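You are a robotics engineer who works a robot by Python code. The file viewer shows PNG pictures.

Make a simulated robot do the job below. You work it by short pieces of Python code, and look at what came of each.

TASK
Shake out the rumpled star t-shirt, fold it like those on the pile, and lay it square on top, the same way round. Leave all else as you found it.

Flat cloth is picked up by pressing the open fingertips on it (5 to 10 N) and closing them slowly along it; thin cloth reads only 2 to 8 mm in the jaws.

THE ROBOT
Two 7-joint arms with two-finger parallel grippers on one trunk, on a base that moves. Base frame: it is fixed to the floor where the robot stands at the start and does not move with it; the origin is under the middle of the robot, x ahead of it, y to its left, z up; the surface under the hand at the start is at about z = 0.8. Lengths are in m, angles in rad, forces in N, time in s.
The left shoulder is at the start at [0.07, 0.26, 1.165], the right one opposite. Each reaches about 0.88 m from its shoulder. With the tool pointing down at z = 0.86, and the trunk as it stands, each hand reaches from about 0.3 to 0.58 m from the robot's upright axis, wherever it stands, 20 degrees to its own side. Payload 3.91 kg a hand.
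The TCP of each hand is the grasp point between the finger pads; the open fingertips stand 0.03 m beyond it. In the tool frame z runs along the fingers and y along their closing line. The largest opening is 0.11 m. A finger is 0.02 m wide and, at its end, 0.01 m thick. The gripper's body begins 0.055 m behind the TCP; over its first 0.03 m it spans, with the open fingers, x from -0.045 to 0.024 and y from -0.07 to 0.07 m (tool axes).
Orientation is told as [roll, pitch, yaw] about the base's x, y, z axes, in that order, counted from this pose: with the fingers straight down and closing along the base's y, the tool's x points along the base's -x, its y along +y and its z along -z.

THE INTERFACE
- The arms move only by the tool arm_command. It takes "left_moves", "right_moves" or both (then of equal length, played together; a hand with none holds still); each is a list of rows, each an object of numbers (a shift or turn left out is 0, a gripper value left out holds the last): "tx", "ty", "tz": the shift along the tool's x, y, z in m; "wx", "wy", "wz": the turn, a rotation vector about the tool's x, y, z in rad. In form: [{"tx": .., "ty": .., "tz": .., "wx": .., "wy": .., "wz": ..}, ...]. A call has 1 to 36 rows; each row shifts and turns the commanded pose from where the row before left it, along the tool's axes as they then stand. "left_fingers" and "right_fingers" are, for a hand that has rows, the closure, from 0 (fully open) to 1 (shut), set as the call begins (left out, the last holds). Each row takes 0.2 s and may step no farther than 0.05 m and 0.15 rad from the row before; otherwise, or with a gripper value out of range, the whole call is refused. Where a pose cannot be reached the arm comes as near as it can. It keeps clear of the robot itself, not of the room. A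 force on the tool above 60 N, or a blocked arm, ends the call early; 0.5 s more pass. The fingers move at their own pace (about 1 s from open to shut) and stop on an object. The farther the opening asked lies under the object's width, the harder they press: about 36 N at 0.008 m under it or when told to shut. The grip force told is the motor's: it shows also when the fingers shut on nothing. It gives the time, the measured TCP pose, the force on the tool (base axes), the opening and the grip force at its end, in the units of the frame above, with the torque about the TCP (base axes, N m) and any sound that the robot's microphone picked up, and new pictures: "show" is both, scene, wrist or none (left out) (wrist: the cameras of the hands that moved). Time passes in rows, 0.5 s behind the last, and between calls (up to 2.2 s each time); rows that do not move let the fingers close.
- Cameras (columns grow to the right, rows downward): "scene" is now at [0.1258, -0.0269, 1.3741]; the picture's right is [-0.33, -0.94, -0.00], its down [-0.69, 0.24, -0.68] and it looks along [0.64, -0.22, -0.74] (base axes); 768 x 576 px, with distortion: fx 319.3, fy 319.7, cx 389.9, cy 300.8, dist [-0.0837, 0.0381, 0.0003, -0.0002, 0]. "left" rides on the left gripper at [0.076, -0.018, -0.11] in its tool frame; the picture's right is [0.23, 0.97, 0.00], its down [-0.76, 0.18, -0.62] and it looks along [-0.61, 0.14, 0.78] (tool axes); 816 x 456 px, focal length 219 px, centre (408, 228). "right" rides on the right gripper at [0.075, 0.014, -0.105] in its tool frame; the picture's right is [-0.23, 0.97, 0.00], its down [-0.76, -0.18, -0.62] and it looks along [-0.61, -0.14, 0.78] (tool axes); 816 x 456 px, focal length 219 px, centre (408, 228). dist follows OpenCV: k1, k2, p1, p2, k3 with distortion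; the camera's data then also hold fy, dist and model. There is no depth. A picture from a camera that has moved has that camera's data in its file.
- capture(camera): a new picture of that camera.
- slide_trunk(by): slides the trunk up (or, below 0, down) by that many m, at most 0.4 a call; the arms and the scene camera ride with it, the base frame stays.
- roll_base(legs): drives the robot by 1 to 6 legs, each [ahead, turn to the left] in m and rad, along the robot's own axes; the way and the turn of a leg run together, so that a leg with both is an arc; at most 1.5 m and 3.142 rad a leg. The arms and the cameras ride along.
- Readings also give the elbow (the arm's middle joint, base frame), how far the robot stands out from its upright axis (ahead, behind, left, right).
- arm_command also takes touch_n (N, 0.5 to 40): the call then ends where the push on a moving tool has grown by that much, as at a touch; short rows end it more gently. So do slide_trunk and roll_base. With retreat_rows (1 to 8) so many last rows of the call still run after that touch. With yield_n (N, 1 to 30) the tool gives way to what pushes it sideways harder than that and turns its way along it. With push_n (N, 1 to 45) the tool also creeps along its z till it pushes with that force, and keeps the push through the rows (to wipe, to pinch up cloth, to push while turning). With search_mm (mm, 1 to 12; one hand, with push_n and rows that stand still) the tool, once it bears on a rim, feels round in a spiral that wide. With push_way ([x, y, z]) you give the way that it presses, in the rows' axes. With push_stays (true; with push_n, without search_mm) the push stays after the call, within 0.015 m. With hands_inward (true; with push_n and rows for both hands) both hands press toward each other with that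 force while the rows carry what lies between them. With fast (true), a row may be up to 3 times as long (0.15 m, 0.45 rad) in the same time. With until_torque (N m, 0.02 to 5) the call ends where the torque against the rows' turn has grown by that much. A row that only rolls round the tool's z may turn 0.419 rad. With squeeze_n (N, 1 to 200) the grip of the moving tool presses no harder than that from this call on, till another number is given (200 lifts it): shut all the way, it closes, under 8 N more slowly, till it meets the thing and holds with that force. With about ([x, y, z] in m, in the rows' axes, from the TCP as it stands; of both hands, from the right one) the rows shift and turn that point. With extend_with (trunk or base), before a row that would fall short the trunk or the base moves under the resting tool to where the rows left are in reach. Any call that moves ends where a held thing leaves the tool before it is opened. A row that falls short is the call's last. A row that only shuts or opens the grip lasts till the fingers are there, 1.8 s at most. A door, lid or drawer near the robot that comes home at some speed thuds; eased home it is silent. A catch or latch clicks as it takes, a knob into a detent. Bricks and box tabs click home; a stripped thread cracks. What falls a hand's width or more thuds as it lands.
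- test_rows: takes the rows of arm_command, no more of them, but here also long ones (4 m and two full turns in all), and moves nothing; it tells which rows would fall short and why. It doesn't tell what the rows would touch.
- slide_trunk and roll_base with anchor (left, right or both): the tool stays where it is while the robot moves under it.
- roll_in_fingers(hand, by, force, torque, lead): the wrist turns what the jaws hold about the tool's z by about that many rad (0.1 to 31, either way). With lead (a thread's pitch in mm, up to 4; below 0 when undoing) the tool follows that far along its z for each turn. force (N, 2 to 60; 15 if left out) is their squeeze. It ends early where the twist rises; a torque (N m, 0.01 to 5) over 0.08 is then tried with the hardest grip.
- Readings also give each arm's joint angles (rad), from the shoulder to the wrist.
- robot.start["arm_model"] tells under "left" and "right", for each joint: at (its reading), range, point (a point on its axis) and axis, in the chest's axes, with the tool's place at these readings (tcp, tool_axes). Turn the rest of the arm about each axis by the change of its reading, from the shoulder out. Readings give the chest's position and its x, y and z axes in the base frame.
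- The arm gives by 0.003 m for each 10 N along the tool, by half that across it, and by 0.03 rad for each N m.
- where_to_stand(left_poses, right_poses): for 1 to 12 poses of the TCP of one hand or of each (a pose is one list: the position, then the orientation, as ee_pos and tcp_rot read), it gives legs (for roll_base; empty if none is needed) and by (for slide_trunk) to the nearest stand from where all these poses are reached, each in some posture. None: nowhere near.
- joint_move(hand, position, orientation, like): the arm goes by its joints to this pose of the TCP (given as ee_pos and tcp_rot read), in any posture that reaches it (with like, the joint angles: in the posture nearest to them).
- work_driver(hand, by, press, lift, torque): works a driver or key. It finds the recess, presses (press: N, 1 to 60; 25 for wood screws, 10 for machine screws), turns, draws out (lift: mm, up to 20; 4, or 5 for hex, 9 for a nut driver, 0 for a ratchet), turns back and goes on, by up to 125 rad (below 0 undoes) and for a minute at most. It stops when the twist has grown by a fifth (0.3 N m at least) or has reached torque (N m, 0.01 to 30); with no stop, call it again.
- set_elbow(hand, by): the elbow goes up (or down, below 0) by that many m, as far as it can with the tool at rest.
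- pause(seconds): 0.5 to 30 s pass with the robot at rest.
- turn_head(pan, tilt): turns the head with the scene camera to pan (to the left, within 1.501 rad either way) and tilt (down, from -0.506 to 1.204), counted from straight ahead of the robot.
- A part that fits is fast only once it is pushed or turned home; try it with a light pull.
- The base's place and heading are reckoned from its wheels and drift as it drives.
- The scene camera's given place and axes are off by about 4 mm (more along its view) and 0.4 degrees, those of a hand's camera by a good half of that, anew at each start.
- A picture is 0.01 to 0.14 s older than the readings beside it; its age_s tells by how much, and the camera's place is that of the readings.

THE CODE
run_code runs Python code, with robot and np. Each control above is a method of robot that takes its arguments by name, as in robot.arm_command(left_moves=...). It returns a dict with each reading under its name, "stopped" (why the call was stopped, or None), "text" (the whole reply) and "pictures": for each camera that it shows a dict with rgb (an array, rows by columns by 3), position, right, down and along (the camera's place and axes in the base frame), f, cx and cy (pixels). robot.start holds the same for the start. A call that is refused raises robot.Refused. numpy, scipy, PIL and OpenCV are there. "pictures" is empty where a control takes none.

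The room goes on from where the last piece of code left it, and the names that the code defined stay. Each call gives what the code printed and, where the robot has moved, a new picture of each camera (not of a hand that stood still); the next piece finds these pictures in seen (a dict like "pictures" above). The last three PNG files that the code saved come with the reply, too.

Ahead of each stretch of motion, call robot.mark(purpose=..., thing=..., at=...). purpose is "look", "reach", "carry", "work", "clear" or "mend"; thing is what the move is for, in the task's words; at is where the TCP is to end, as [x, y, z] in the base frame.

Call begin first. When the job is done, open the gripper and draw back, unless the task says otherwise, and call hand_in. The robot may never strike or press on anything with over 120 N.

Request:
begin()

```text
The code runs in /workdir/runs/start0.
clock: 0.0
left_ee_pos: [0.457, -0.0175, 1.0716]
left_tcp_rot: [0.0, -0.002, 0.0]
left_contact_force: [0.0, 0.0, 0.0]
left_ft_torque: [0.0, 0.0, 0.0]
left_finger_gap: 0.11
left_grasp_force: 0.0
left_joint angles: [2.466, -0.15, -2.257, 1.754, -0.585, 0.733, -2.745]
left_elbow: [0.317, 0.18, 1.442]
right_ee_pos: [0.4087, -0.4417, 0.9738]
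right_tcp_rot: [0.0, 0.0, 0.0]
right_contact_force: [0.0, 0.0, 0.0]
right_ft_torque: [0.0, 0.0, 0.0]
right_finger_gap: 0.11
right_grasp_force: 0.0
right_joint angles: [-0.545, 2.304, 0.237, 2.147, -0.883, 0.291, 2.543]
right_elbow: [0.23, -0.537, 1.371]
trunk travel left (down, up): [-0.675, 0.265]
robot x, y, heading: [0.0018, 0.0021, -0.001]
stands out: [0.51, 0.28, 0.32, 0.62]
chest position: [0.0002, -0.0003, 1.1649]
chest axes: [[1.0, 0.0, -0.0001], [0.0, 1.0, 0.0002], [0.0001, -0.0002, 1.0]]
head pan, tilt: [-0.339, 0.827]
at 0 s; pictures: scene, right, left
```

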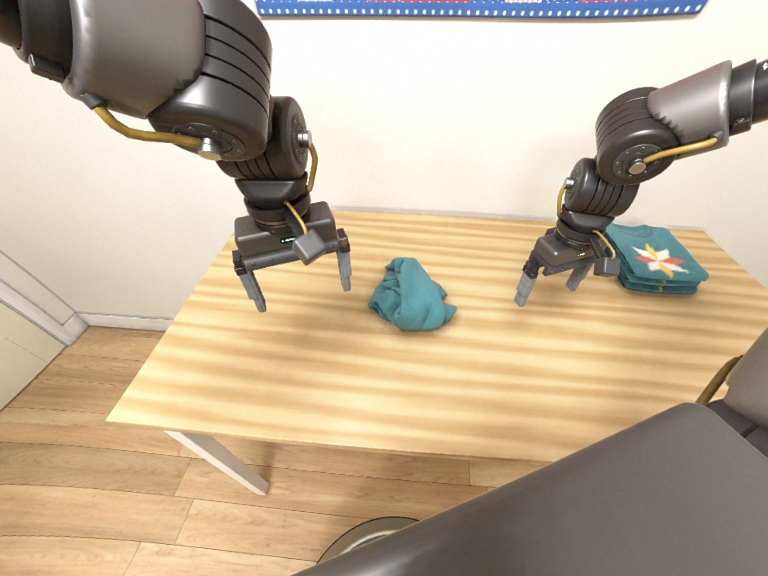

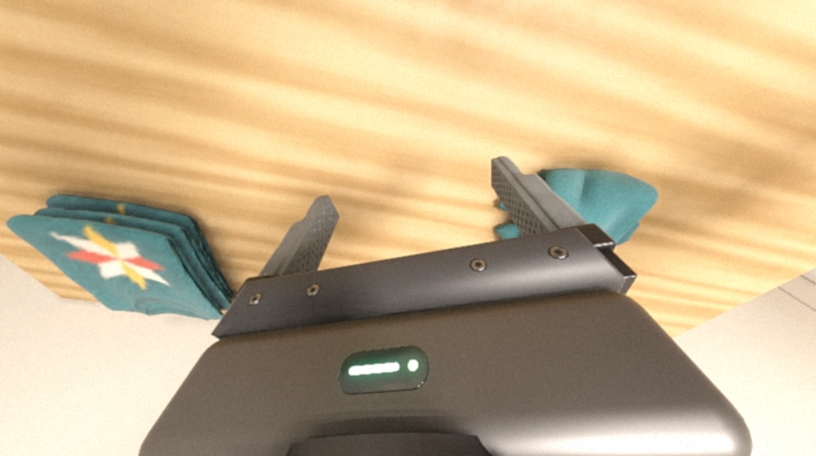

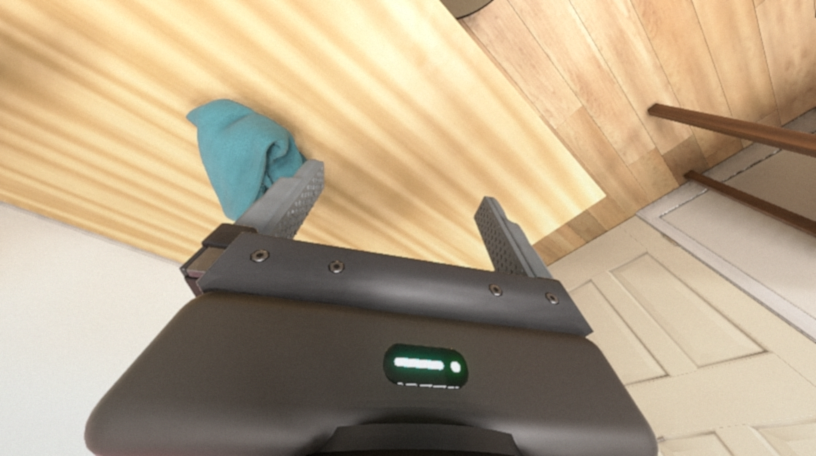

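```python
import cv2, json
from PIL import Image
from scipy.spatial.transform import Rotation as Rot
print(robot.start.keys())
P=robot.start['pictures']
for k,v in P.items(): print(k,{a:b for a,b in v.items() if a!='rgb'})
print(robot.start['arm_model'])
def Kd(p):
    K=np.array([[p['f'],0,p['cx']],[0,p.get('fy',p['f']),p['cy']],[0,0,1.]])
    d=np.array(p.get('dist',[0,0,0,0,0]),float)
    return K,d
def Rc(p): return np.array([p['right'],p['down'],p['along']],float)
def ray(p,uv):
    K,d=Kd(p)
    n=cv2.undistortPointsIter(np.array(uv,float).reshape(-1,1,2),K,d,None,None,(3,50,1e-9)).reshape(-1,2)
    r=np.c_[n,np.ones(len(n))]@Rc(p)
    return r/np.linalg.norm(r,axis=1)[:,None]
def bp(p,uv,z=0.8):
    r=ray(p,uv); o=np.array(p['position'])
    t=(z-o[2])/r[:,2]
    return o+r*t[:,None]
def proj(p,X):
    K,d=Kd(p)
    Xc=(np.array(X,float).reshape(-1,3)-np.array(p['position']))@Rc(p).T
    uv,_=cv2.projectPoints(Xc,np.zeros(3),np.zeros(3),K,d)
    uv=uv.reshape(-1,2); uv[Xc[:,2]<0.01]=-1e4
    return uv
def tri(obs):
    A=np.zeros((3,3));b=np.zeros(3)
    for p,uv in obs:
        r=ray(p,[uv])[0];M=np.eye(3)-np.outer(r,r);A+=M;b+=M@np.array(p['position'])
    X=np.linalg.solve(A,b)
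    return X,[np.round(proj(p,X)[0]-uv,1) for p,uv in obs]
def crop(p,box,s,name,grid=20):
    x0,y0,x1,y1=box
    im=cv2.resize(np.ascontiguousarray(p['rgb'][y0:y1,x0:x1]),None,fx=s,fy=s,interpolation=cv2.INTER_CUBIC)
    if grid:
        for u in range((x0//grid+1)*grid,x1,grid):
            X=int((u-x0+.5)*s); cv2.line(im,(X,0),(X,8),(255,0,0),1); cv2.putText(im,str(u),(X-12,20),0,.38,(255,0,0),1)
        for v in range((y0//grid+1)*grid,y1,grid):
            Y=int((v-y0+.5)*s); cv2.line(im,(0,Y),(8,Y),(255,0,0),1); cv2.putText(im,str(v),(10,Y+4),0,.38,(255,0,0),1)
    Image.fromarray(im).save(name); return im
def ortho(p,xr,yr,z,name,res=0.001,grid=0.05):
    xs=np.arange(xr[1],xr[0],-res); ys=np.arange(yr[1],yr[0],-res)
    Y,X=np.meshgrid(ys,xs)
    uv=proj(p,np.c_[X.ravel(),Y.ravel(),np.full(X.size,z)]).reshape(*X.shape,2).astype(np.float32)
    im=cv2.remap(np.ascontiguousarray(p['rgb']),uv[...,0],uv[...,1],cv2.INTER_CUBIC)
    if grid:
        ov=im.copy()
        for x in np.arange(np.ceil(xr[0]/grid)*grid,xr[1],grid):
            r=int(round((xr[1]-x)/res)); cv2.line(ov,(0,r),(im.shape[1],r),(255,0,0),1); cv2.putText(im,'%.2f'%x,(2,r-2),0,.4,(0,0,255),1);cv2.putText(ov,'%.2f'%x,(2,r-2),0,.4,(0,0,255),1)
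        for y in np.arange(np.ceil(yr[0]/grid)*grid,yr[1],grid):
            c=int(round((yr[1]-y)/res)); cv2.line(ov,(c,0),(c,im.shape[0]),(255,0,0),1); cv2.putText(im,'%.2f'%y,(c+2,12),0,.4,(0,0,255),1);cv2.putText(ov,'%.2f'%y,(c+2,12),0,.4,(0,0,255),1)
        im=cv2.addWeighted(im,.75,ov,.25,0)
    if name: Image.fromarray(im).save(name)
    return im
S=P['scene']
print(bp(S,[(106,420),(233,234),(340,211),(703,230),(767,290),(556,461),(412,300)]))
crop(S,(590,200,740,320),7,'a.png');crop(S,(350,240,480,350),7,'b.png')
ortho(S,(0.1,1.1),(-1.4,0.4),0.8,'c.png',res=0.0015,grid=0.1)
```

```text
dict_keys(['stopped', 'text', 'clock', 'left_ee_pos', 'left_tcp_rot', 'left_contact_force', 'left_ft_torque', 'left_finger_gap', 'left_grasp_force', 'left_joint angles', 'left_elbow', 'right_ee_pos', 'right_tcp_rot', 'right_contact_force', 'right_ft_torque', 'right_finger_gap', 'right_grasp_force', 'right_joint angles', 'right_elbow', 'trunk travel left (down, up)', 'robot x, y, heading', 'stands out', 'chest position', 'chest axes', 'head pan, tilt', 'pictures', 'arm_model'])
scene {'position': array([ 0.1258, -0.0269,  1.3741]), 'right': array([-3.319e-01, -9.433e-01, -2.000e-04]), 'down': array([-0.6948,  0.2446, -0.6763]), 'along': array([ 0.638 , -0.2244, -0.7366]), 'f': 319.3, 'cx': 389.9, 'cy': 300.8, 'fy': 319.7, 'dist': array([-0.0837,  0.0381,  0.0003, -0.0002,  0.    ]), 'model': 'radial', 'age_s': 0.046}
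right {'position': array([ 0.3327, -0.4271,  1.0798]), 'right': array([ 2.280e-01,  9.737e-01, -3.000e-04]), 'down': array([ 0.7609, -0.1779,  0.6239]), 'along': array([ 0.6074, -0.1424, -0.7814]), 'f': 218.9, 'cx': 408.0, 'cy': 228.0, 'age_s': 0.03}
left {'position': array([ 0.3821, -0.0366,  1.1811]), 'right': array([-2.270e-01,  9.739e-01, -5.000e-04]), 'down': array([0.7596, 0.1773, 0.6256]), 'along': array([ 0.6094,  0.1416, -0.7801]), 'f': 218.9, 'cx': 408.0, 'cy': 228.0, 'age_s': 0.037}
{'left': {'at': [2.46667, -0.15045, -2.25741, 1.75353, -0.58538, 0.73339, -2.7454], 'range': [[-1.15192, 2.96706], [-0.40143, 2.56563], [-2.56563, 2.56563], [0.03491, 2.51327], [-1.46608, 1.46608], [-2.00713, 2.00713], [-3.00197, 3.00197]], 'point': [[0.0698, 0.1881, 0.0], [0.0698, 0.2604, 0.0], [0.1399, 0.2434, 0.0877], [0.3166, 0.18, 0.2771], [0.4083, 0.003, 0.1544], [0.4563, -0.017, 0.0969], [0.4564, -0.017, 0.0419]], 'axis': [[0.0, -1.0, 0.0002], [-0.7809, 0.0001, 0.6247], [-0.6176, 0.1497, -0.7721], [0.6633, 0.6266, -0.4091], [-0.6841, 0.2862, -0.6709], [0.3852, 0.9228, 0.0008], [-0.0021, 0.0, 1.0]], 'slides': [False, False, False, False, False, False, False], 'tcp': [0.4567, -0.017, -0.0931], 'tool_axes': [[-1.0, -0.0008, -0.0021], [-0.0008, 1.0, 0.0], [0.0021, 0.0, -1.0]]}, 'right': {'at': [-0.54384, 2.30314, 0.23684, 2.14606, -0.88244, 0.29112, 2.54364], 'range': [[-1.15192, 2.96706], [-0.40143, 2.56563], [-2.56563, 2.56563], [0.03491, 2.51327], [-1.46608, 1.46608], [-2.00713, 2.00713], [-3.00197, 3.00197]], 'point': [[0.0698, -0.1875, 0.0001], [0.0698, -0.2599, 0.0001], [0.1091, -0.3443, 0.0651], [0.2293, -0.5364, 0.2057], [0.3897, -0.4287, 0.0735], [0.4082, -0.4412, -0.0007], [0.4083, -0.4412, -0.0557]], 'axis': [[0.0, -1.0, 0.0002], [-0.8558, 0.0001, 0.5173], [0.3459, -0.7435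, 0.5723], [0.1732, 0.6501, 0.7399], [0.7919, -0.5386, 0.2878], [0.5623, 0.8269, 0.0004], [0.0009, -0.0001, -1.0]], 'slides': [False, False, False, False, False, False, False], 'tcp': [0.4084, -0.4412, -0.1907], 'tool_axes': [[-1.0, -0.0008, -0.0009], [-0.0008, 1.0, -0.0001], [0.0009, -0.0001, -1.0]]}}
[[ 0.51373035  0.40308776  0.8       ]
 [ 1.05001447  0.16412226  0.8       ]
 [ 1.0604025  -0.17969777  0.8       ]
 [ 0.579746   -1.26687842  0.8       ]
 [ 0.3307281  -1.14954542  0.8       ]
 [ 0.17777534 -0.34673664  0.8       ]
 [ 0.60759517 -0.25369906  0.8       ]]
at 0 s; pictures: a.png, b.png, c.png
```

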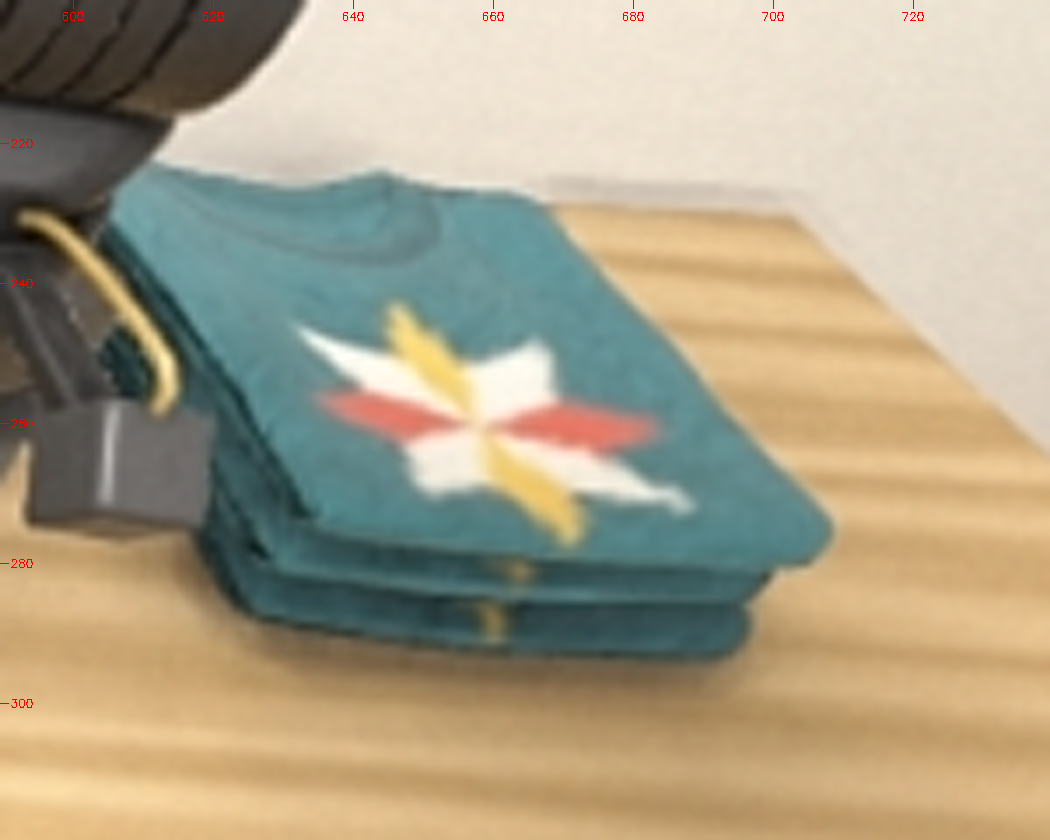

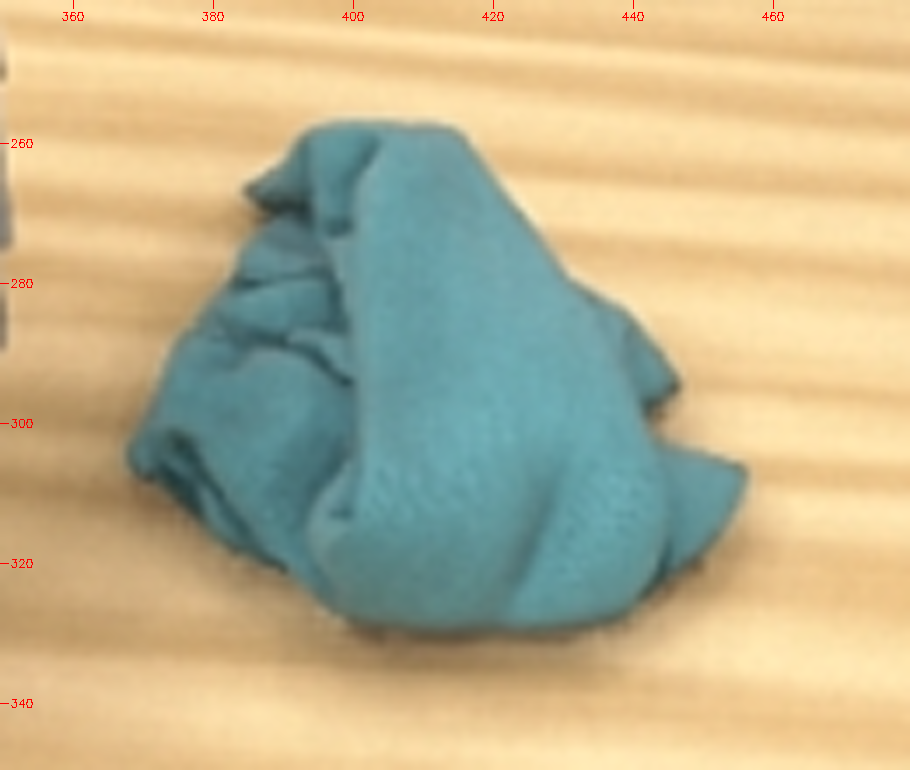

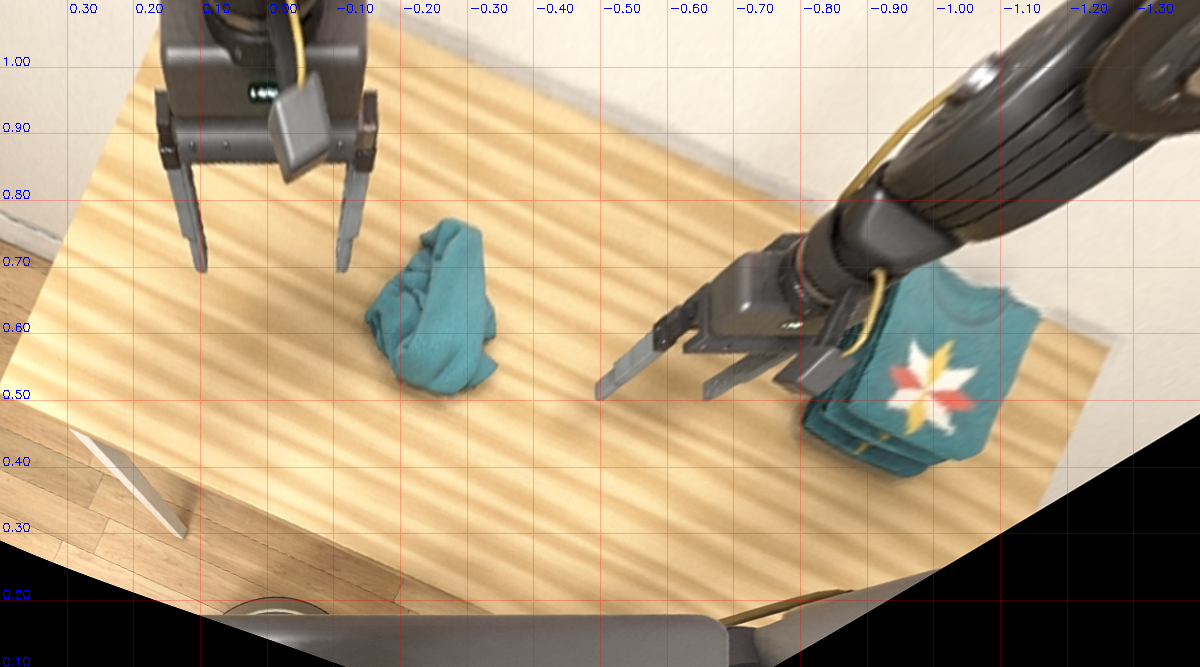

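```python
crop(P['right'],(0,180,250,330),5,'a.png');crop(P['right'],(480,150,680,270),5,'b.png');crop(P['left'],(170,80,340,240),6,'c.png')
```

```text
at 0 s; pictures: a.png, b.png, c.png
```

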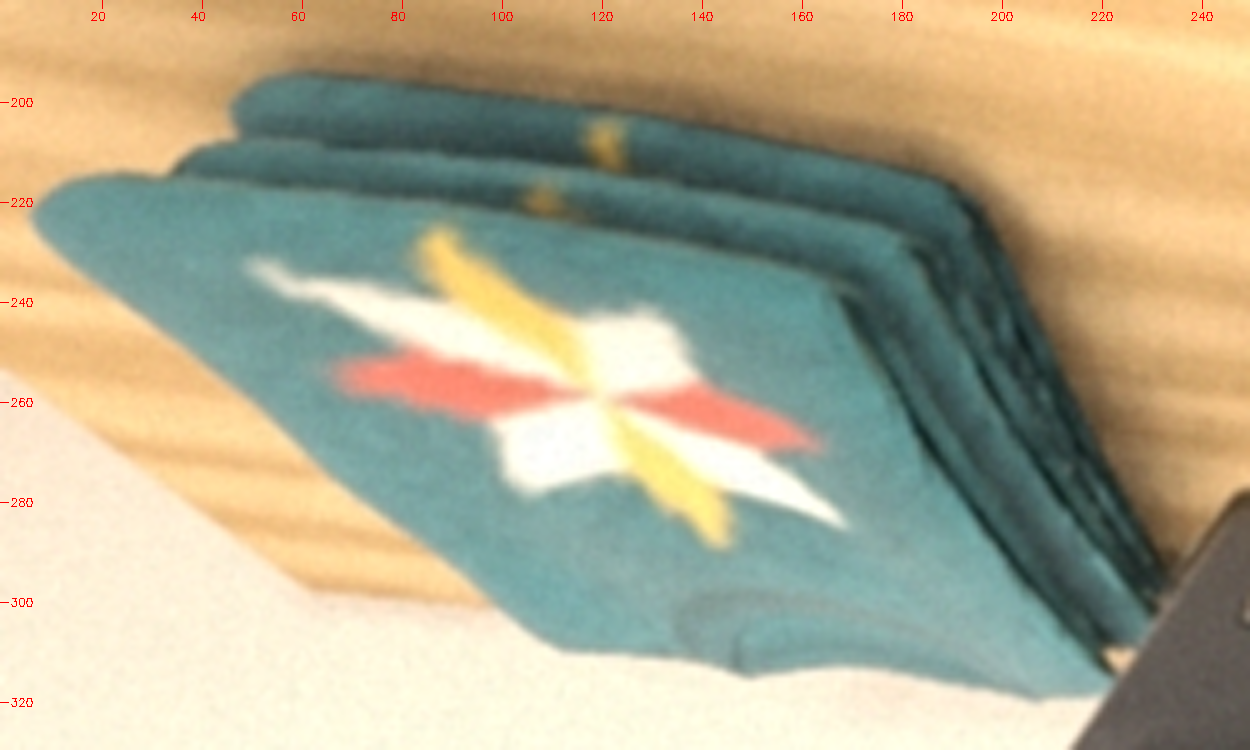

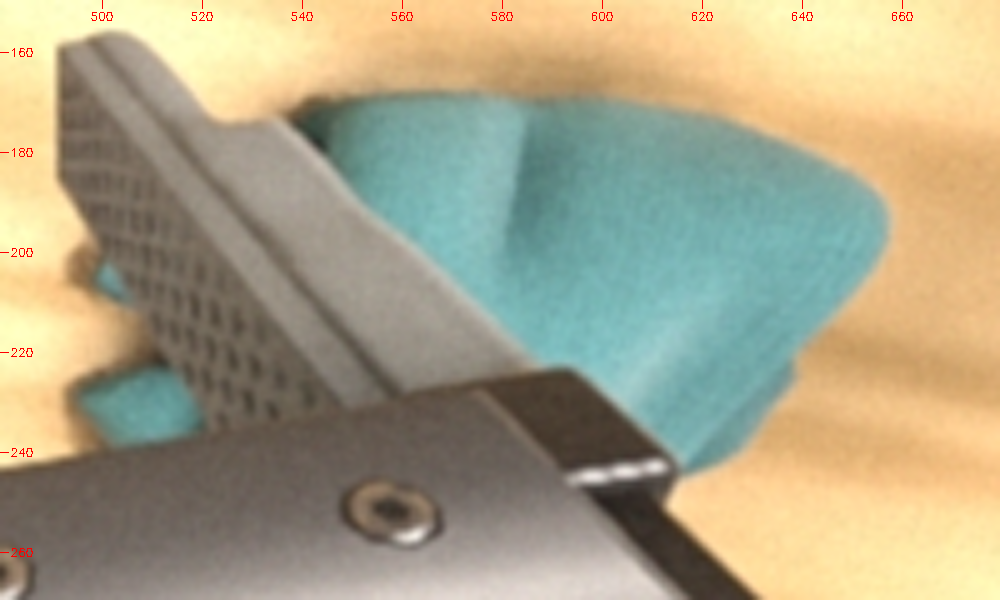

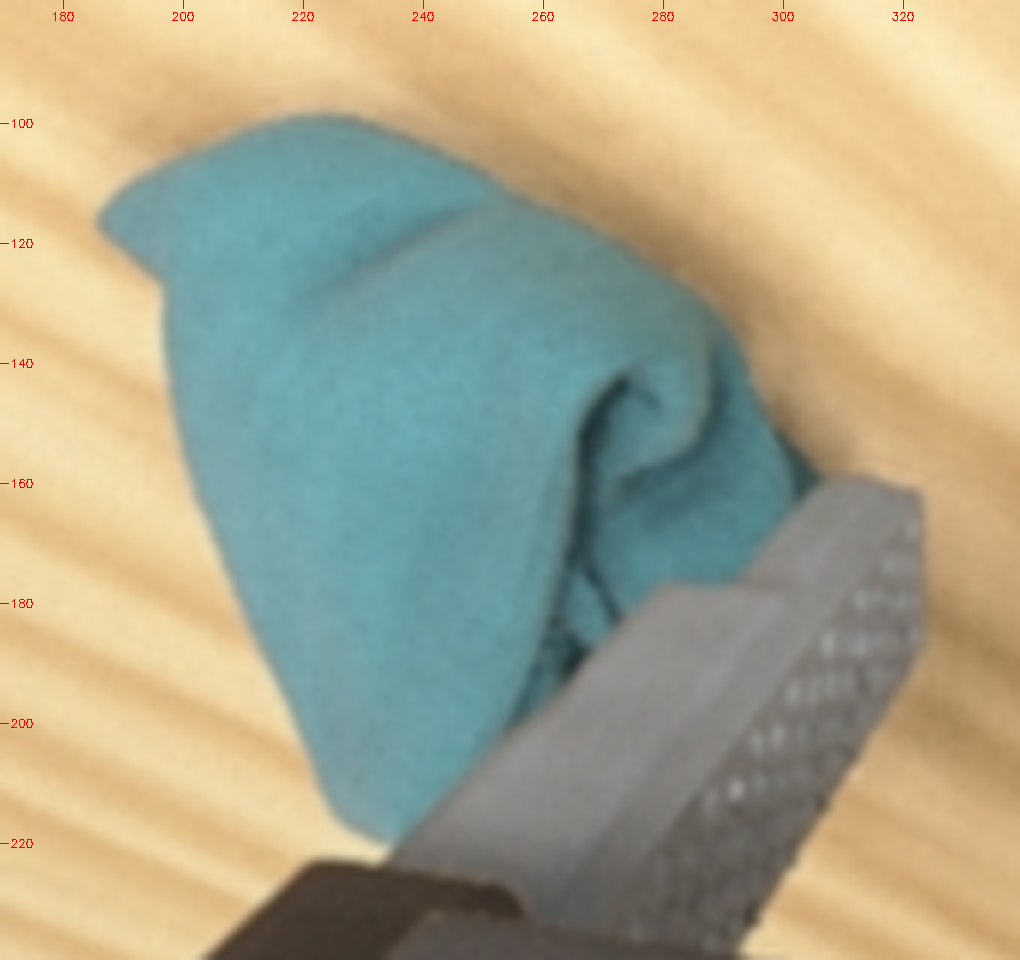

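```python
Rr=P['right'];Lf=P['left']
print('star',tri([(S,(658,260.5)),(Rr,(120,259.5))]))
print('white tip',tri([(S,(631.5,246)),(Rr,(169,285))]))
print('red tip',tri([(S,(685,261)),(Rr,(65,255))]))
print('near right corner',tri([(S,(708.5,276)),(Rr,(6,222))]))
print('table far right corner',tri([(S,(703,230)),(Rr,(61,297))]))
print('yellow bottom',tri([(S,(660,289)),(Rr,(121,208))]))
print('table near left',tri([(S,(106,420)),(Lf,(607,196))]))
print('shirt tip',tri([(S,(456,307)),(Lf,(186,116))]))
X,_=tri([(S,(658,260.5)),(Rr,(120,259.5))])
ortho(S,(0.3,0.75),(-1.1,-0.65),X[2],'a.png',res=0.0006)
ortho(Rr,(0.3,0.75),(-1.1,-0.65),X[2],'b.png',res=0.0006)
```

```text
star (array([ 0.45590226, -0.84810325,  0.88127643]), [array([0.1, 1.2]), array([-0.3,  2.3])])
white tip (array([ 0.5197987 , -0.83442739,  0.88029834]), [array([1.5, 1.9]), array([2.5, 3.4])])
red tip (array([ 0.43500929, -0.92035947,  0.87664365]), [array([0. , 1.2]), array([-0.5,  2.2])])
near right corner (array([ 0.37698596, -0.92134546,  0.87702994]), [array([-0.2,  0.9]), array([-1.3,  1.8])])
table far right corner (array([ 0.5619129 , -1.23152206,  0.81319805]), [array([0.8, 1.7]), array([0.8, 2.6])])
yellow bottom (array([ 0.39793695, -0.80888453,  0.85263658]), [array([-0.2,  0.3]), array([-0.7,  0.5])])
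table near left (array([0.50977592, 0.39892095, 0.80347221]), [array([0.7, 0.5]), array([0.4, 0.7])])
shirt tip (array([ 0.51879351, -0.3211672 ,  0.84537889]), [array([ 0.2, -0.5]), array([ 0.9, -0.5])])
at 0 s; pictures: a.png, b.png
```

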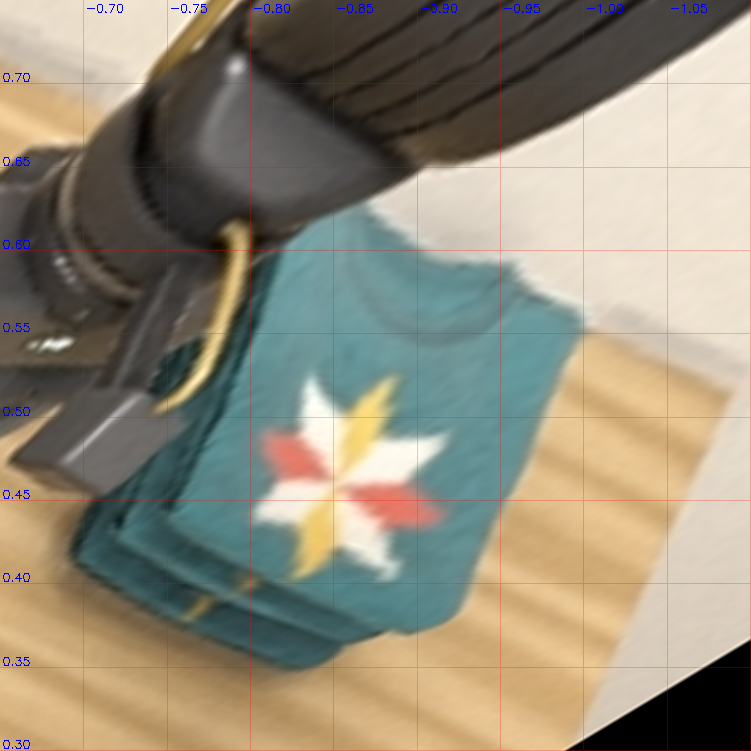

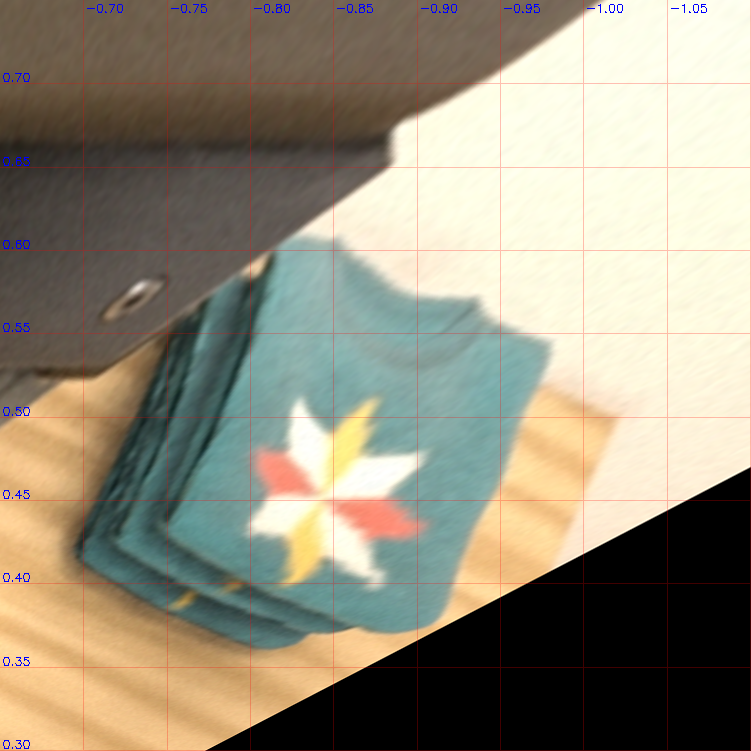

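```python
from scipy.optimize import least_squares
AM=robot.start['arm_model']
R0=np.diag([-1.,1,-1])
def rpy2R(r): return Rot.from_euler('xyz',r).as_matrix()@R0
def R2rpy(R): return Rot.from_matrix(R@R0.T).as_euler('xyz')
def fk(h,q,full=False):
    m=AM[h];R=np.eye(3);t=np.zeros(3);pts=[]
    for i in range(7):
        a=np.array(m['axis'][i]);a=a/np.linalg.norm(a);p=np.array(m['point'][i])
        pts.append(R@p+t)
        th=q[i]-m['at'][i];Kx=np.array([[0,-a[2],a[1]],[a[2],0,-a[0]],[-a[1],a[0],0]])
        Ri=np.eye(3)+np.sin(th)*Kx+(1-np.cos(th))*Kx@Kx
        t=t+R@(p-Ri@p);R=R@Ri
    T=(R@np.array(m['tcp'])+t,R@np.array(m['tool_axes']).T)
    return (T+(pts,)) if full else T
def ik(h,p,R,q0,w=0.003):
    lo,hi=np.array(AM[h]['range']).T
    q0=np.clip(q0,lo+.031,hi-.031)
    def f(q):
        a,b=fk(h,q);return np.r_[a-p,0.2*Rot.from_matrix(b@R.T).as_rotvec(),w*(q-q0)]
    s=least_squares(f,q0,bounds=(lo+.03,hi-.03),max_nfev=60)
    return s.x,np.linalg.norm(s.fun[:6])
for h in ['left','right']:
    q0=np.array(AM[h]['at']);sg=1 if h=='left' else -1
    for dz in [-0.335,-0.2]:
        for pitch in [0,-0.4]:
            print(h,dz,pitch,[(x,round(ik(h,np.array([x,sg*0.12,dz]),rpy2R([0,pitch,0]),q0)[1],3)) for x in [.2,.25,.3,.5,.6,.65,.7,.75,.8]])
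th=np.arctan2(-0.336,0.75);print(th)
U=np.array([np.cos(th),np.sin(th),0]);V=np.array([-np.sin(th),np.cos(th),0])
for X in bp(S,[(106,420),(556,461),(233,234),(340,211),(703,230),(412,300)]): print(X@U,X@V)
print(np.array([0.456,-0.848,0])@U,np.array([0.456,-0.848,0])@V)
print(bp(S,[(380,518),(320,560),(418,519)],0.25),bp(S,[(380,518),(320,560),(418,519)],0.0))
```

```text
left -0.335 0 [(0.2, np.float64(0.04)), (0.25, np.float64(0.015)), (0.3, np.float64(0.0)), (0.5, np.float64(0.011)), (0.6, np.float64(0.048)), (0.65, np.float64(0.067)), (0.7, np.float64(0.088)), (0.75, np.float64(0.108)), (0.8, np.float64(0.13))]
left -0.335 -0.4 [(0.2, np.float64(0.08)), (0.25, np.float64(0.054)), (0.3, np.float64(0.028)), (0.5, np.float64(0.0)), (0.6, np.float64(0.019)), (0.65, np.float64(0.038)), (0.7, np.float64(0.058)), (0.75, np.float64(0.08)), (0.8, np.float64(0.103))]
left -0.2 0 [(0.2, np.float64(0.07)), (0.25, np.float64(0.043)), (0.3, np.float64(0.014)), (0.5, np.float64(0.002)), (0.6, np.float64(0.04)), (0.65, np.float64(0.06)), (0.7, np.float64(0.08)), (0.75, np.float64(0.1)), (0.8, np.float64(0.121))]
left -0.2 -0.4 [(0.2, np.float64(0.106)), (0.25, np.float64(0.084)), (0.3, np.float64(0.058)), (0.5, np.float64(0.0)), (0.6, np.float64(0.011)), (0.65, np.float64(0.03)), (0.7, np.float64(0.05)), (0.75, np.float64(0.071)), (0.8, np.float64(0.093))]
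right -0.335 0 [(0.2, np.float64(0.156)), (0.25, np.float64(0.134)), (0.3, np.float64(0.119)), (0.5, np.float64(0.126)), (0.6, np.float64(0.156)), (0.65, np.float64(0.176)), (0.7, np.float64(0.2)), (0.75, np.float64(0.226)), (0.8, np.float64(0.254))]
right -0.335 -0.4 [(0.2, np.float64(0.19)), (0.25, np.float64(0.162)), (0.3, np.float64(0.139)), (0.5, np.float64(0.119)), (0.6, np.float64(0.141)), (0.65, np.float64(0.159)), (0.7, np.float64(0.18)), (0.75, np.float64(0.205)), (0.8, np.float64(0.233))]
right -0.2 0 [(0.2, np.float64(0.159)), (0.25, np.float64(0.135)), (0.3, np.float64(0.116)), (0.5, np.float64(0.08)), (0.6, np.float64(0.109)), (0.65, np.float64(0.13)), (0.7, np.float64(0.153)), (0.75, np.float64(0.179)), (0.8, np.float64(0.208))]
right -0.2 -0.4 [(0.2, np.float64(0.195)), (0.25, np.float64(0.164)), (0.3, np.float64(0.136)), (0.5, np.float64(0.073)), (0.6, np.float64(0.088)), (0.65, np.float64(0.104)), (0.7, np.float64(0.124)), (0.75, np.float64(0.149)), (0.8, np.float64(0.177))]
-0.4211894802665296
0.3040310724491321 0.5778959446782852
0.3040003352907727 -0.2437502062380498
0.8911458671669265 0.5790730077136877
1.0411955505464325 0.26954882796271235
1.0470366042256372 -0.9191304042725472
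0.6582172531900575 0.016886419442689295
0.7628487250318118 -0.5874536770821501
[[ 0.27550825 -0.04800716  0.25      ]
 [ 0.23439392  0.1428772   0.25      ]
 [ 0.23503167 -0.1545704   0.25      ]] [[ 0.30880339 -0.0527014   0.        ]
 [ 0.25854522  0.18063567  0.        ]
 [ 0.25932481 -0.18296431  0.        ]]
at 0 s; pictures: none, as the robot has not moved
```

```python
def fkJ(h,q):
    m=AM[h];R=np.eye(3);t=np.zeros(3);pts=[];ax=[]
    for i in range(7):
        a=_A[h][i];p=_P[h][i]
        pts.append(R@p+t);ax.append(R@a)
        th=q[i]-m['at'][i];Kx=_K[h][i]
        Ri=np.eye(3)+np.sin(th)*Kx+(1-np.cos(th))*_K2[h][i]
        t=t+R@(p-Ri@p);R=R@Ri
    p=R@_T[h]+t;Rt=R@_RT[h]
    ax=np.array(ax);pts=np.array(pts)
    return p,Rt,np.r_[np.cross(ax,p-pts).T,ax.T],pts
_A={h:[np.array(a)/np.linalg.norm(a) for a in AM[h]['axis']] for h in AM}
_P={h:[np.array(a) for a in AM[h]['point']] for h in AM}
_K={h:[np.array([[0,-a[2],a[1]],[a[2],0,-a[0]],[-a[1],a[0],0]]) for a in _A[h]] for h in AM}
_K2={h:[k@k for k in _K[h]] for h in AM}
_T={h:np.array(AM[h]['tcp']) for h in AM};_RT={h:Rot.from_matrix(np.array(AM[h]['tool_axes']).T).as_matrix() for h in AM}
def ik(h,p,R,q0,n=40,mar=0.03):
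    lo,hi=np.array(AM[h]['range']).T;lo=lo+mar;hi=hi-mar
    q=np.clip(q0,lo,hi);W=np.array([1,1,1,.2,.2,.2])
    for it in range(n):
        a,b,J,_=fkJ(h,q);e=np.r_[p-a,cv2.Rodrigues(R@b.T)[0].ravel()]*W
        if np.linalg.norm(e)<2e-4:break
        J=J*W[:,None];act=np.ones(7,bool)
        for k in range(3):
            Ja=J*act;dq=Ja.T@np.linalg.solve(Ja@Ja.T+4e-4*np.eye(6),e)
            bad=((q<=lo+1e-6)&(dq<0))|((q>=hi-1e-6)&(dq>0))
            if not bad.any():break
            act&=~bad
        dq*=min(1,0.4/np.abs(dq).max()) if np.abs(dq).max()>0 else 1
        q=np.clip(q+dq,lo,hi)
    return q,float(np.linalg.norm(e))
rng=np.random.default_rng(0)
def ikm(h,p,R,n=12):
    lo,hi=np.array(AM[h]['range']).T
    return sorted([ik(h,p,R,rng.uniform(lo,hi)) for _ in range(n)],key=lambda s:s[1])
np.set_printoptions(precision=3,suppress=True,linewidth=170)
for h in ['left','right']:
    sg=1 if h=='left' else -1
    for dz in [-0.335]:
        for pitch in [0,-0.5]:
            for x in [.25,.4,.55,.65,.72]:
                s=ikm(h,np.array([x,sg*0.12,dz]),rpy2R([0,pitch,0]),25)
                print(h,dz,pitch,x,round(s[0][1],3),sum(e<1e-3 for _,e in s),s[0][0],s[1][0])
```

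```text
left -0.335 0 0.25 0.015 0 [ 1.988 -0.32  -2.536  2.483 -0.47  -0.381 -2.393] [ 1.988 -0.32  -2.536  2.483 -0.47  -0.381 -2.393]
left -0.335 0 0.4 0.046 0 [ 1.386  0.419 -1.609  1.975 -1.436 -0.102  2.972] [ 1.386  0.419 -1.609  1.975 -1.436 -0.102  2.972]
left -0.335 0 0.55 0.0 2 [ 1.745  0.168 -2.174  1.539 -1.002  0.189  2.944] [ 1.487  0.252 -1.675  1.443 -1.436 -0.065  2.762]
left -0.335 0 0.65 0.0 8 [ 0.824 -0.147 -0.291  1.122  0.304 -1.966  0.023] [ 0.809 -0.183 -0.117  1.136 -0.106 -1.962  0.312]
left -0.335 0 0.72 0.0 8 [ 1.172 -0.152 -0.06   0.402 -0.426 -1.58   0.589] [ 1.111 -0.186 -0.088  0.526 -0.051 -1.645  0.257]
left -0.335 -0.5 0.25 0.059 0 [ 1.179  0.1   -2.536  2.483  0.827 -1.977  1.814] [ 1.179  0.1   -2.536  2.483  0.827 -1.977  1.814]
left -0.335 -0.5 0.4 0.0 4 [ 1.289  0.291 -2.324  2.379  1.436 -1.964  0.933] [ 1.738 -0.088 -2.287  2.377 -1.33  -0.717 -2.214]
left -0.335 -0.5 0.55 0.0 9 [ 0.507  0.177 -0.773  1.917  0.53  -1.833  0.265] [ 0.84   0.291 -1.352  1.836  1.436 -1.969 -0.081]
left -0.335 -0.5 0.65 0.0 5 [ 1.406  0.288 -1.619  1.416 -1.201 -0.584  2.602] [ 1.177  0.269 -1.17   1.358 -1.411 -0.842  2.406]
left -0.335 -0.5 0.72 0.0 10 [ 0.817 -0.016 -0.309  1.156 -0.65  -1.437  0.944] [ 1.021  0.104 -0.641  1.003 -1.134 -1.15   1.637]
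right -0.335 0 0.25 0.015 0 [ 1.986 -0.317 -2.536  2.483 -0.472 -0.382 -2.395] [ 1.986 -0.317 -2.536  2.483 -0.472 -0.382 -2.395]
right -0.335 0 0.4 0.0 7 [ 1.979  0.011 -2.505  2.143 -0.582 -0.064 -2.823] [ 1.926  0.076 -2.406  2.14  -0.708 -0.073 -2.839]
right -0.335 0 0.55 0.0 6 [ 1.558  0.242 -1.811  1.471 -1.327  0.012  2.802] [ 1.581  0.237 -1.854  1.48  -1.292  0.035  2.817]
right -0.335 0 0.65 0.0 4 [ 0.816 -0.157 -0.24   1.131  0.183 -1.963  0.108] [ 0.815 -0.159 -0.228  1.133  0.156 -1.962  0.127]
right -0.335 0 0.72 0.0 3 [ 1.181 -0.246 -0.093  0.366  0.466 -1.558 -0.203] [ 1.117 -0.208 -0.113  0.508  0.182 -1.636  0.054]
right -0.335 -0.5 0.25 0.059 0 [ 1.178  0.101 -2.535  2.483  0.825 -1.977  1.815] [ 1.178  0.102 -2.535  2.483  0.824 -1.977  1.815]
right -0.335 -0.5 0.4 0.0 5 [ 1.897 -0.255 -2.515  2.371 -0.972 -0.735 -2.238] [ 1.28   0.298 -2.311  2.379  1.422 -1.963  0.931]
right -0.335 -0.5 0.55 0.0 11 [ 0.399 -0.369  0.186  1.857 -1.27  -1.928  1.016] [ 0.354 -0.142 -0.16   1.911 -0.651 -1.841  0.773]
right -0.335 -0.5 0.65 0.0 5 [ 0.601 -0.068 -0.211  1.521 -0.611 -1.649  0.827] [ 0.693 -0.099 -0.077  1.393 -1.289 -1.656  1.383]
right -0.335 -0.5 0.72 0.0 9 [ 0.774 -0.047 -0.298  1.201 -0.369 -1.47   0.667] [ 0.75  -0.14  -0.338  1.192  0.44  -1.464 -0.076]
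at 0 s; pictures: none, as the robot has not moved
```

```python
def ikc(h,p,R,q0,qn,n=40,mar=0.03,free7=False):
    # IK with null-space pull to a nominal posture
    lo,hi=np.array(AM[h]['range']).T;lo=lo+mar;hi=hi-mar
    if free7: lo[6]=-20;hi[6]=20
    q=np.clip(q0,lo,hi);W=np.array([1,1,1,.2,.2,.2]);mid=(lo+hi)/2;half=(hi-lo)/2
    for it in range(n):
        a,b,J,_=fkJ(h,q);e=np.r_[p-a,cv2.Rodrigues(R@b.T)[0].ravel()]*W
        J=J*W[:,None];act=np.ones(7,bool)
        g=-0.15*((q-mid)/half)**5 if it<n-8 else np.zeros(7)
        for k in range(3):
            Ja=J*act;Ji=Ja.T@np.linalg.inv(Ja@Ja.T+2e-4*np.eye(6));dq=Ji@e+(g*act-Ji@Ja@(g*act))
            bad=((q<=lo+1e-6)&(dq<0))|((q>=hi-1e-6)&(dq>0))
            if not bad.any():break
            act&=~bad
        mx=np.abs(dq).max()
        if mx>0.3:dq*=0.3/mx
        q=np.clip(q+dq,lo,hi)
    return q,float(np.linalg.norm(e))
qA=np.array([1.9,0.1,-2.2,1.9,-0.8,0,-2.9])
for dz in [-0.335,-0.25]:
  for pitch in [0,-0.5]:
    print('dz',dz,'pitch',pitch,' cells: yaw of dead zone (deg) or err mm; y=',[.4,.3,.2,.1,0,-.1])
    for x in [.75,.7,.65,.6,.55,.5,.4,.35,.3,.25]:
        row=[]
        for y in [.4,.3,.2,.1,0,-.1]:
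            q,e=ikc('left',np.array([x,y,dz]),rpy2R([0,pitch,0]),qA,qA,free7=True)
            row.append('%7.0f'%np.degrees(-np.pi-q[6]) if e<1e-3 else '   e%3.0f'%(e*1000))
        print(x,'\t',''.join(row))
```

```text
dz -0.335 pitch 0  cells: yaw of dead zone (deg) or err mm; y= [0.4, 0.3, 0.2, 0.1, 0, -0.1]
0.75 	    e 38   e 35   e 33   e 47   e 71   e 91
0.7 	    e  5     58     47   e  9   e 27   e 63
0.65 	      67     53     43     39     22   e 45
0.6 	      57     42     32     25     25   e 23
0.55 	      49     34     22     14     12   e  5
0.5 	      43     26     13      4      1      4
0.4 	      32     11     -5    -16    -20    -17
0.35 	      27      3    -16    -27    -30    -27
0.3 	      23   e 14   e 10    -40    -42    -36
0.25 	    e 20   e 45   e 41   e  7    -54   e 12
dz -0.335 pitch -0.5  cells: yaw of dead zone (deg) or err mm; y= [0.4, 0.3, 0.2, 0.1, 0, -0.1]
0.75 	      72     61     53     49     33   e 34
0.7 	      65     53     43     36     37    100
0.65 	      60     46     33     24     22     38
0.6 	      55     39     23     11      8     16
0.55 	      51     31     11     -2     -7     -1
0.5 	      47     22     -2    -17    -21    -15
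0.4 	      43     -1    -44    -53    -50   e 16
0.35 	    e  3   e 33   e 33    -77   e 10   e 34
0.3 	    e 27   e 64   e 65   e 46   e 33   e 54
0.25 	    e 44   e 89   e 93   e 59   e 56   e 75
dz -0.25 pitch 0  cells: yaw of dead zone (deg) or err mm; y= [0.4, 0.3, 0.2, 0.1, 0, -0.1]
0.75 	    e 41   e 31   e 33   e 41   e 52   e 82
0.7 	    e  4     60     49   e  4   e 22   e 58
0.65 	      64     50     39     34     25   e 45
0.6 	      54     39     28     21     19   e 19
0.55 	      46     31     18     10      7   e  2
0.5 	      40     23      9      0     -4     -1
0.4 	      28      6    -10    -20    -24    -22
0.35 	      22   e  3    -20    -32    -35    -32
0.3 	    e 15   e 38   e 33   e  2    -46    -42
0.25 	    e 45   e 73   e 67   e 29    -59   e 10
dz -0.25 pitch -0.5  cells: yaw of dead zone (deg) or err mm; y= [0.4, 0.3, 0.2, 0.1, 0, -0.1]
0.75 	      68     56     46     42     44   e 26
0.7 	      60     47     35     28     28     86
0.65 	      54     38     25     16     13     22
0.6 	      48     30     14      4      0      5
0.55 	      42     21      3     -9    -13     -9
0.5 	      37     11    -10    -22    -25    -21
0.4 	    e  4   e 30   e 26    -54    -52   e 13
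0.35 	    e 36   e 67   e 62   e 25   e  2   e 30
0.3 	    e 58   e103   e 96   e 53   e 24   e 50
0.25 	    e 79   e135   e125   e 79   e 49   e 73
at 0 s; pictures: none, as the robot has not moved
```

```python
robot.mark(purpose='reach',thing='rumpled star t-shirt',at=[0.49,-0.22,1.07])
r=robot.roll_base(legs=[[0.08,-0.421]])
print(r['text'])
r=robot.turn_head(pan=0.0,tilt=0.9)
ST=r
print(r['text'])
```

```text
clock: 2.3
left_ee_pos: [0.4888, -0.2191, 1.0719]
left_tcp_rot: [0.0, -0.002, -0.421]
left_contact_force: [-0.1, -0.1, 0.0]
left_ft_torque: [0.02, -0.02, 0.0]
left_finger_gap: 0.11
left_grasp_force: 0.2
left_joint angles: [2.466, -0.15, -2.257, 1.752, -0.586, 0.735, -2.745]
left_elbow: [0.442, 0.018, 1.442]
right_ee_pos: [0.2708, -0.5863, 0.9741]
right_tcp_rot: [0.0, 0.0, -0.421]
right_contact_force: [-0.1, -0.1, -0.2]
right_ft_torque: [0.01, -0.01, 0.0]
right_finger_gap: 0.11
right_grasp_force: 0.0
right_joint angles: [-0.545, 2.302, 0.237, 2.145, -0.883, 0.291, 2.543]
right_elbow: [0.068, -0.6, 1.37]
trunk travel left (down, up): [-0.675, 0.265]
robot x, y, heading: [0.0778, -0.0168, -0.423]
stands out: [0.51, 0.28, 0.32, 0.62]
chest position: [0.079, -0.0161, 1.1649]
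chest axes: [[0.9122, -0.4097, 0.0001], [0.4097, 0.9122, -0.0003], [0.0, 0.0003, 1.0]]
head pan, tilt: [-0.339, 0.827]
clock: 3.5
left_ee_pos: [0.4888, -0.2196, 1.0717]
left_tcp_rot: [0.0, -0.002, -0.421]
left_contact_force: [0.0, -0.1, 0.0]
left_ft_torque: [0.01, 0.0, 0.0]
left_finger_gap: 0.11
left_grasp_force: 0.0
left_joint angles: [2.466, -0.15, -2.257, 1.752, -0.586, 0.735, -2.745]
left_elbow: [0.442, 0.018, 1.442]
right_ee_pos: [0.2707, -0.5868, 0.9737]
right_tcp_rot: [0.0, 0.0, -0.421]
right_contact_force: [0.0, -0.2, -0.1]
right_ft_torque: [0.03, -0.01, -0.01]
right_finger_gap: 0.11
right_grasp_force: 0.1
right_joint angles: [-0.545, 2.302, 0.236, 2.145, -0.883, 0.291, 2.543]
right_elbow: [0.068, -0.6, 1.37]
trunk travel left (down, up): [-0.675, 0.265]
robot x, y, heading: [0.0778, -0.0168, -0.423]
stands out: [0.51, 0.28, 0.32, 0.62]
chest position: [0.0791, -0.0166, 1.1649]
chest axes: [[0.9122, -0.4097, -0.0002], [0.4097, 0.9122, 0.0002], [0.0001, -0.0003, 1.0]]
head pan, tilt: [0.0, 0.899]
at 4 s; pictures: scene, right, left
```

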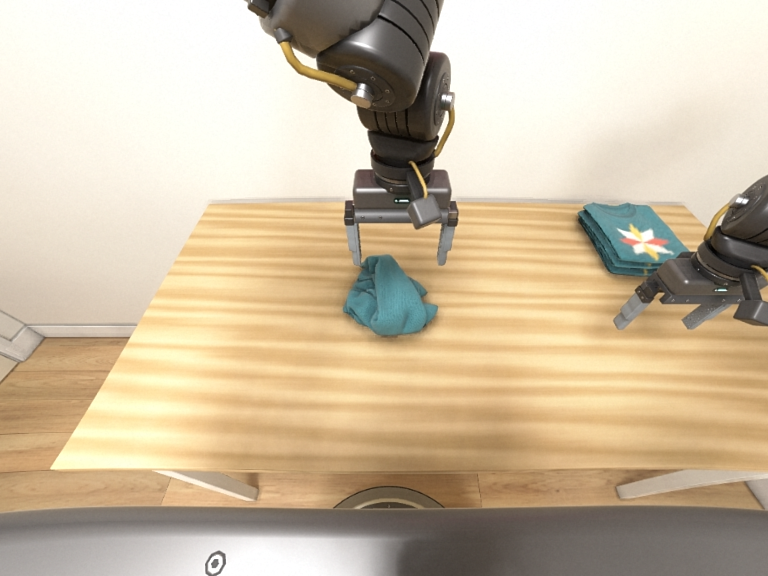

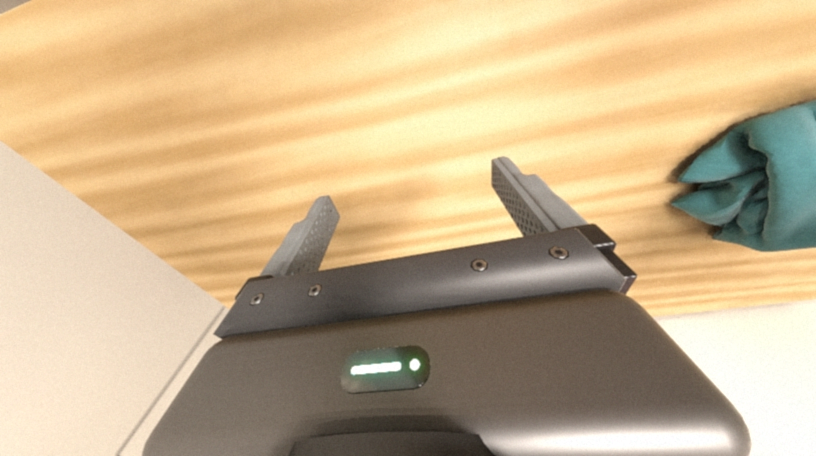

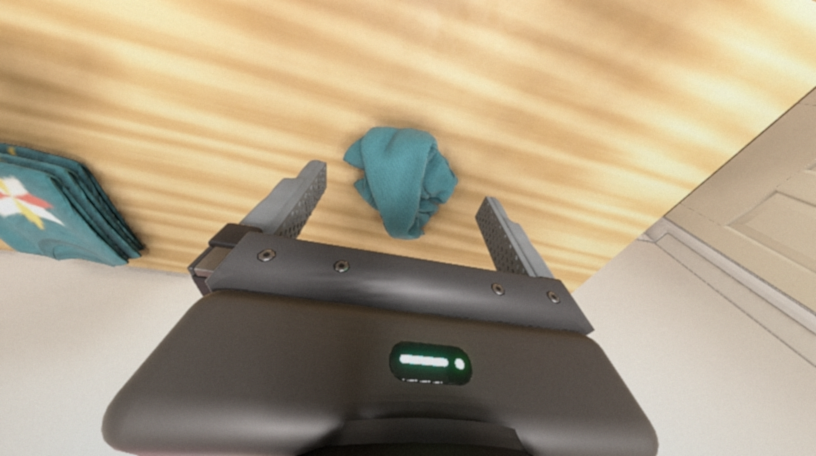

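```python
WO=np.array([0.079,-0.0166,0]);WH=-0.422
WR=Rot.from_euler('z',WH).as_matrix()
def toW(X): return (np.array(X,float)-WO)@WR
def toB(X): return np.array(X,float)@WR.T+WO
def Wp(p):
    q=dict(p);q['position']=toW(p['position'])
    for k in ['right','down','along']: q[k]=np.array(p[k])@WR
    return q
def grab(): return {k:Wp(v) for k,v in seen.items()}
def cap(c):
    r=robot.capture(camera=c); return Wp(r['pictures'][c])
C1=grab()
crop(C1['scene'],(325,240,455,350),7,'a.png');crop(C1['right'],(656,80,816,270),5,'b.png');crop(C1['left'],(330,110,470,250),6,'c.png')
print(bp(C1['scene'],[(51,469),(700,469),(209,203),(686,206)]))
print(tri([(C1['scene'],(438,308)),(C1['left'],(344,158)),(C1['right'],(678,180)),(Wp(S),(456,307))]))
```

```text
[[ 0.225  0.559  0.8  ]
 [ 0.223 -0.513  0.8  ]
 [ 0.969  0.565  0.8  ]
 [ 0.961 -0.939  0.8  ]]
(array([ 0.546, -0.107,  0.815]), [array([0.9, 0.2]), array([3.2, 1.5]), array([1.7, 2.7]), array([1.7, 2. ])])
at 4 s; pictures: a.png, b.png, c.png
```

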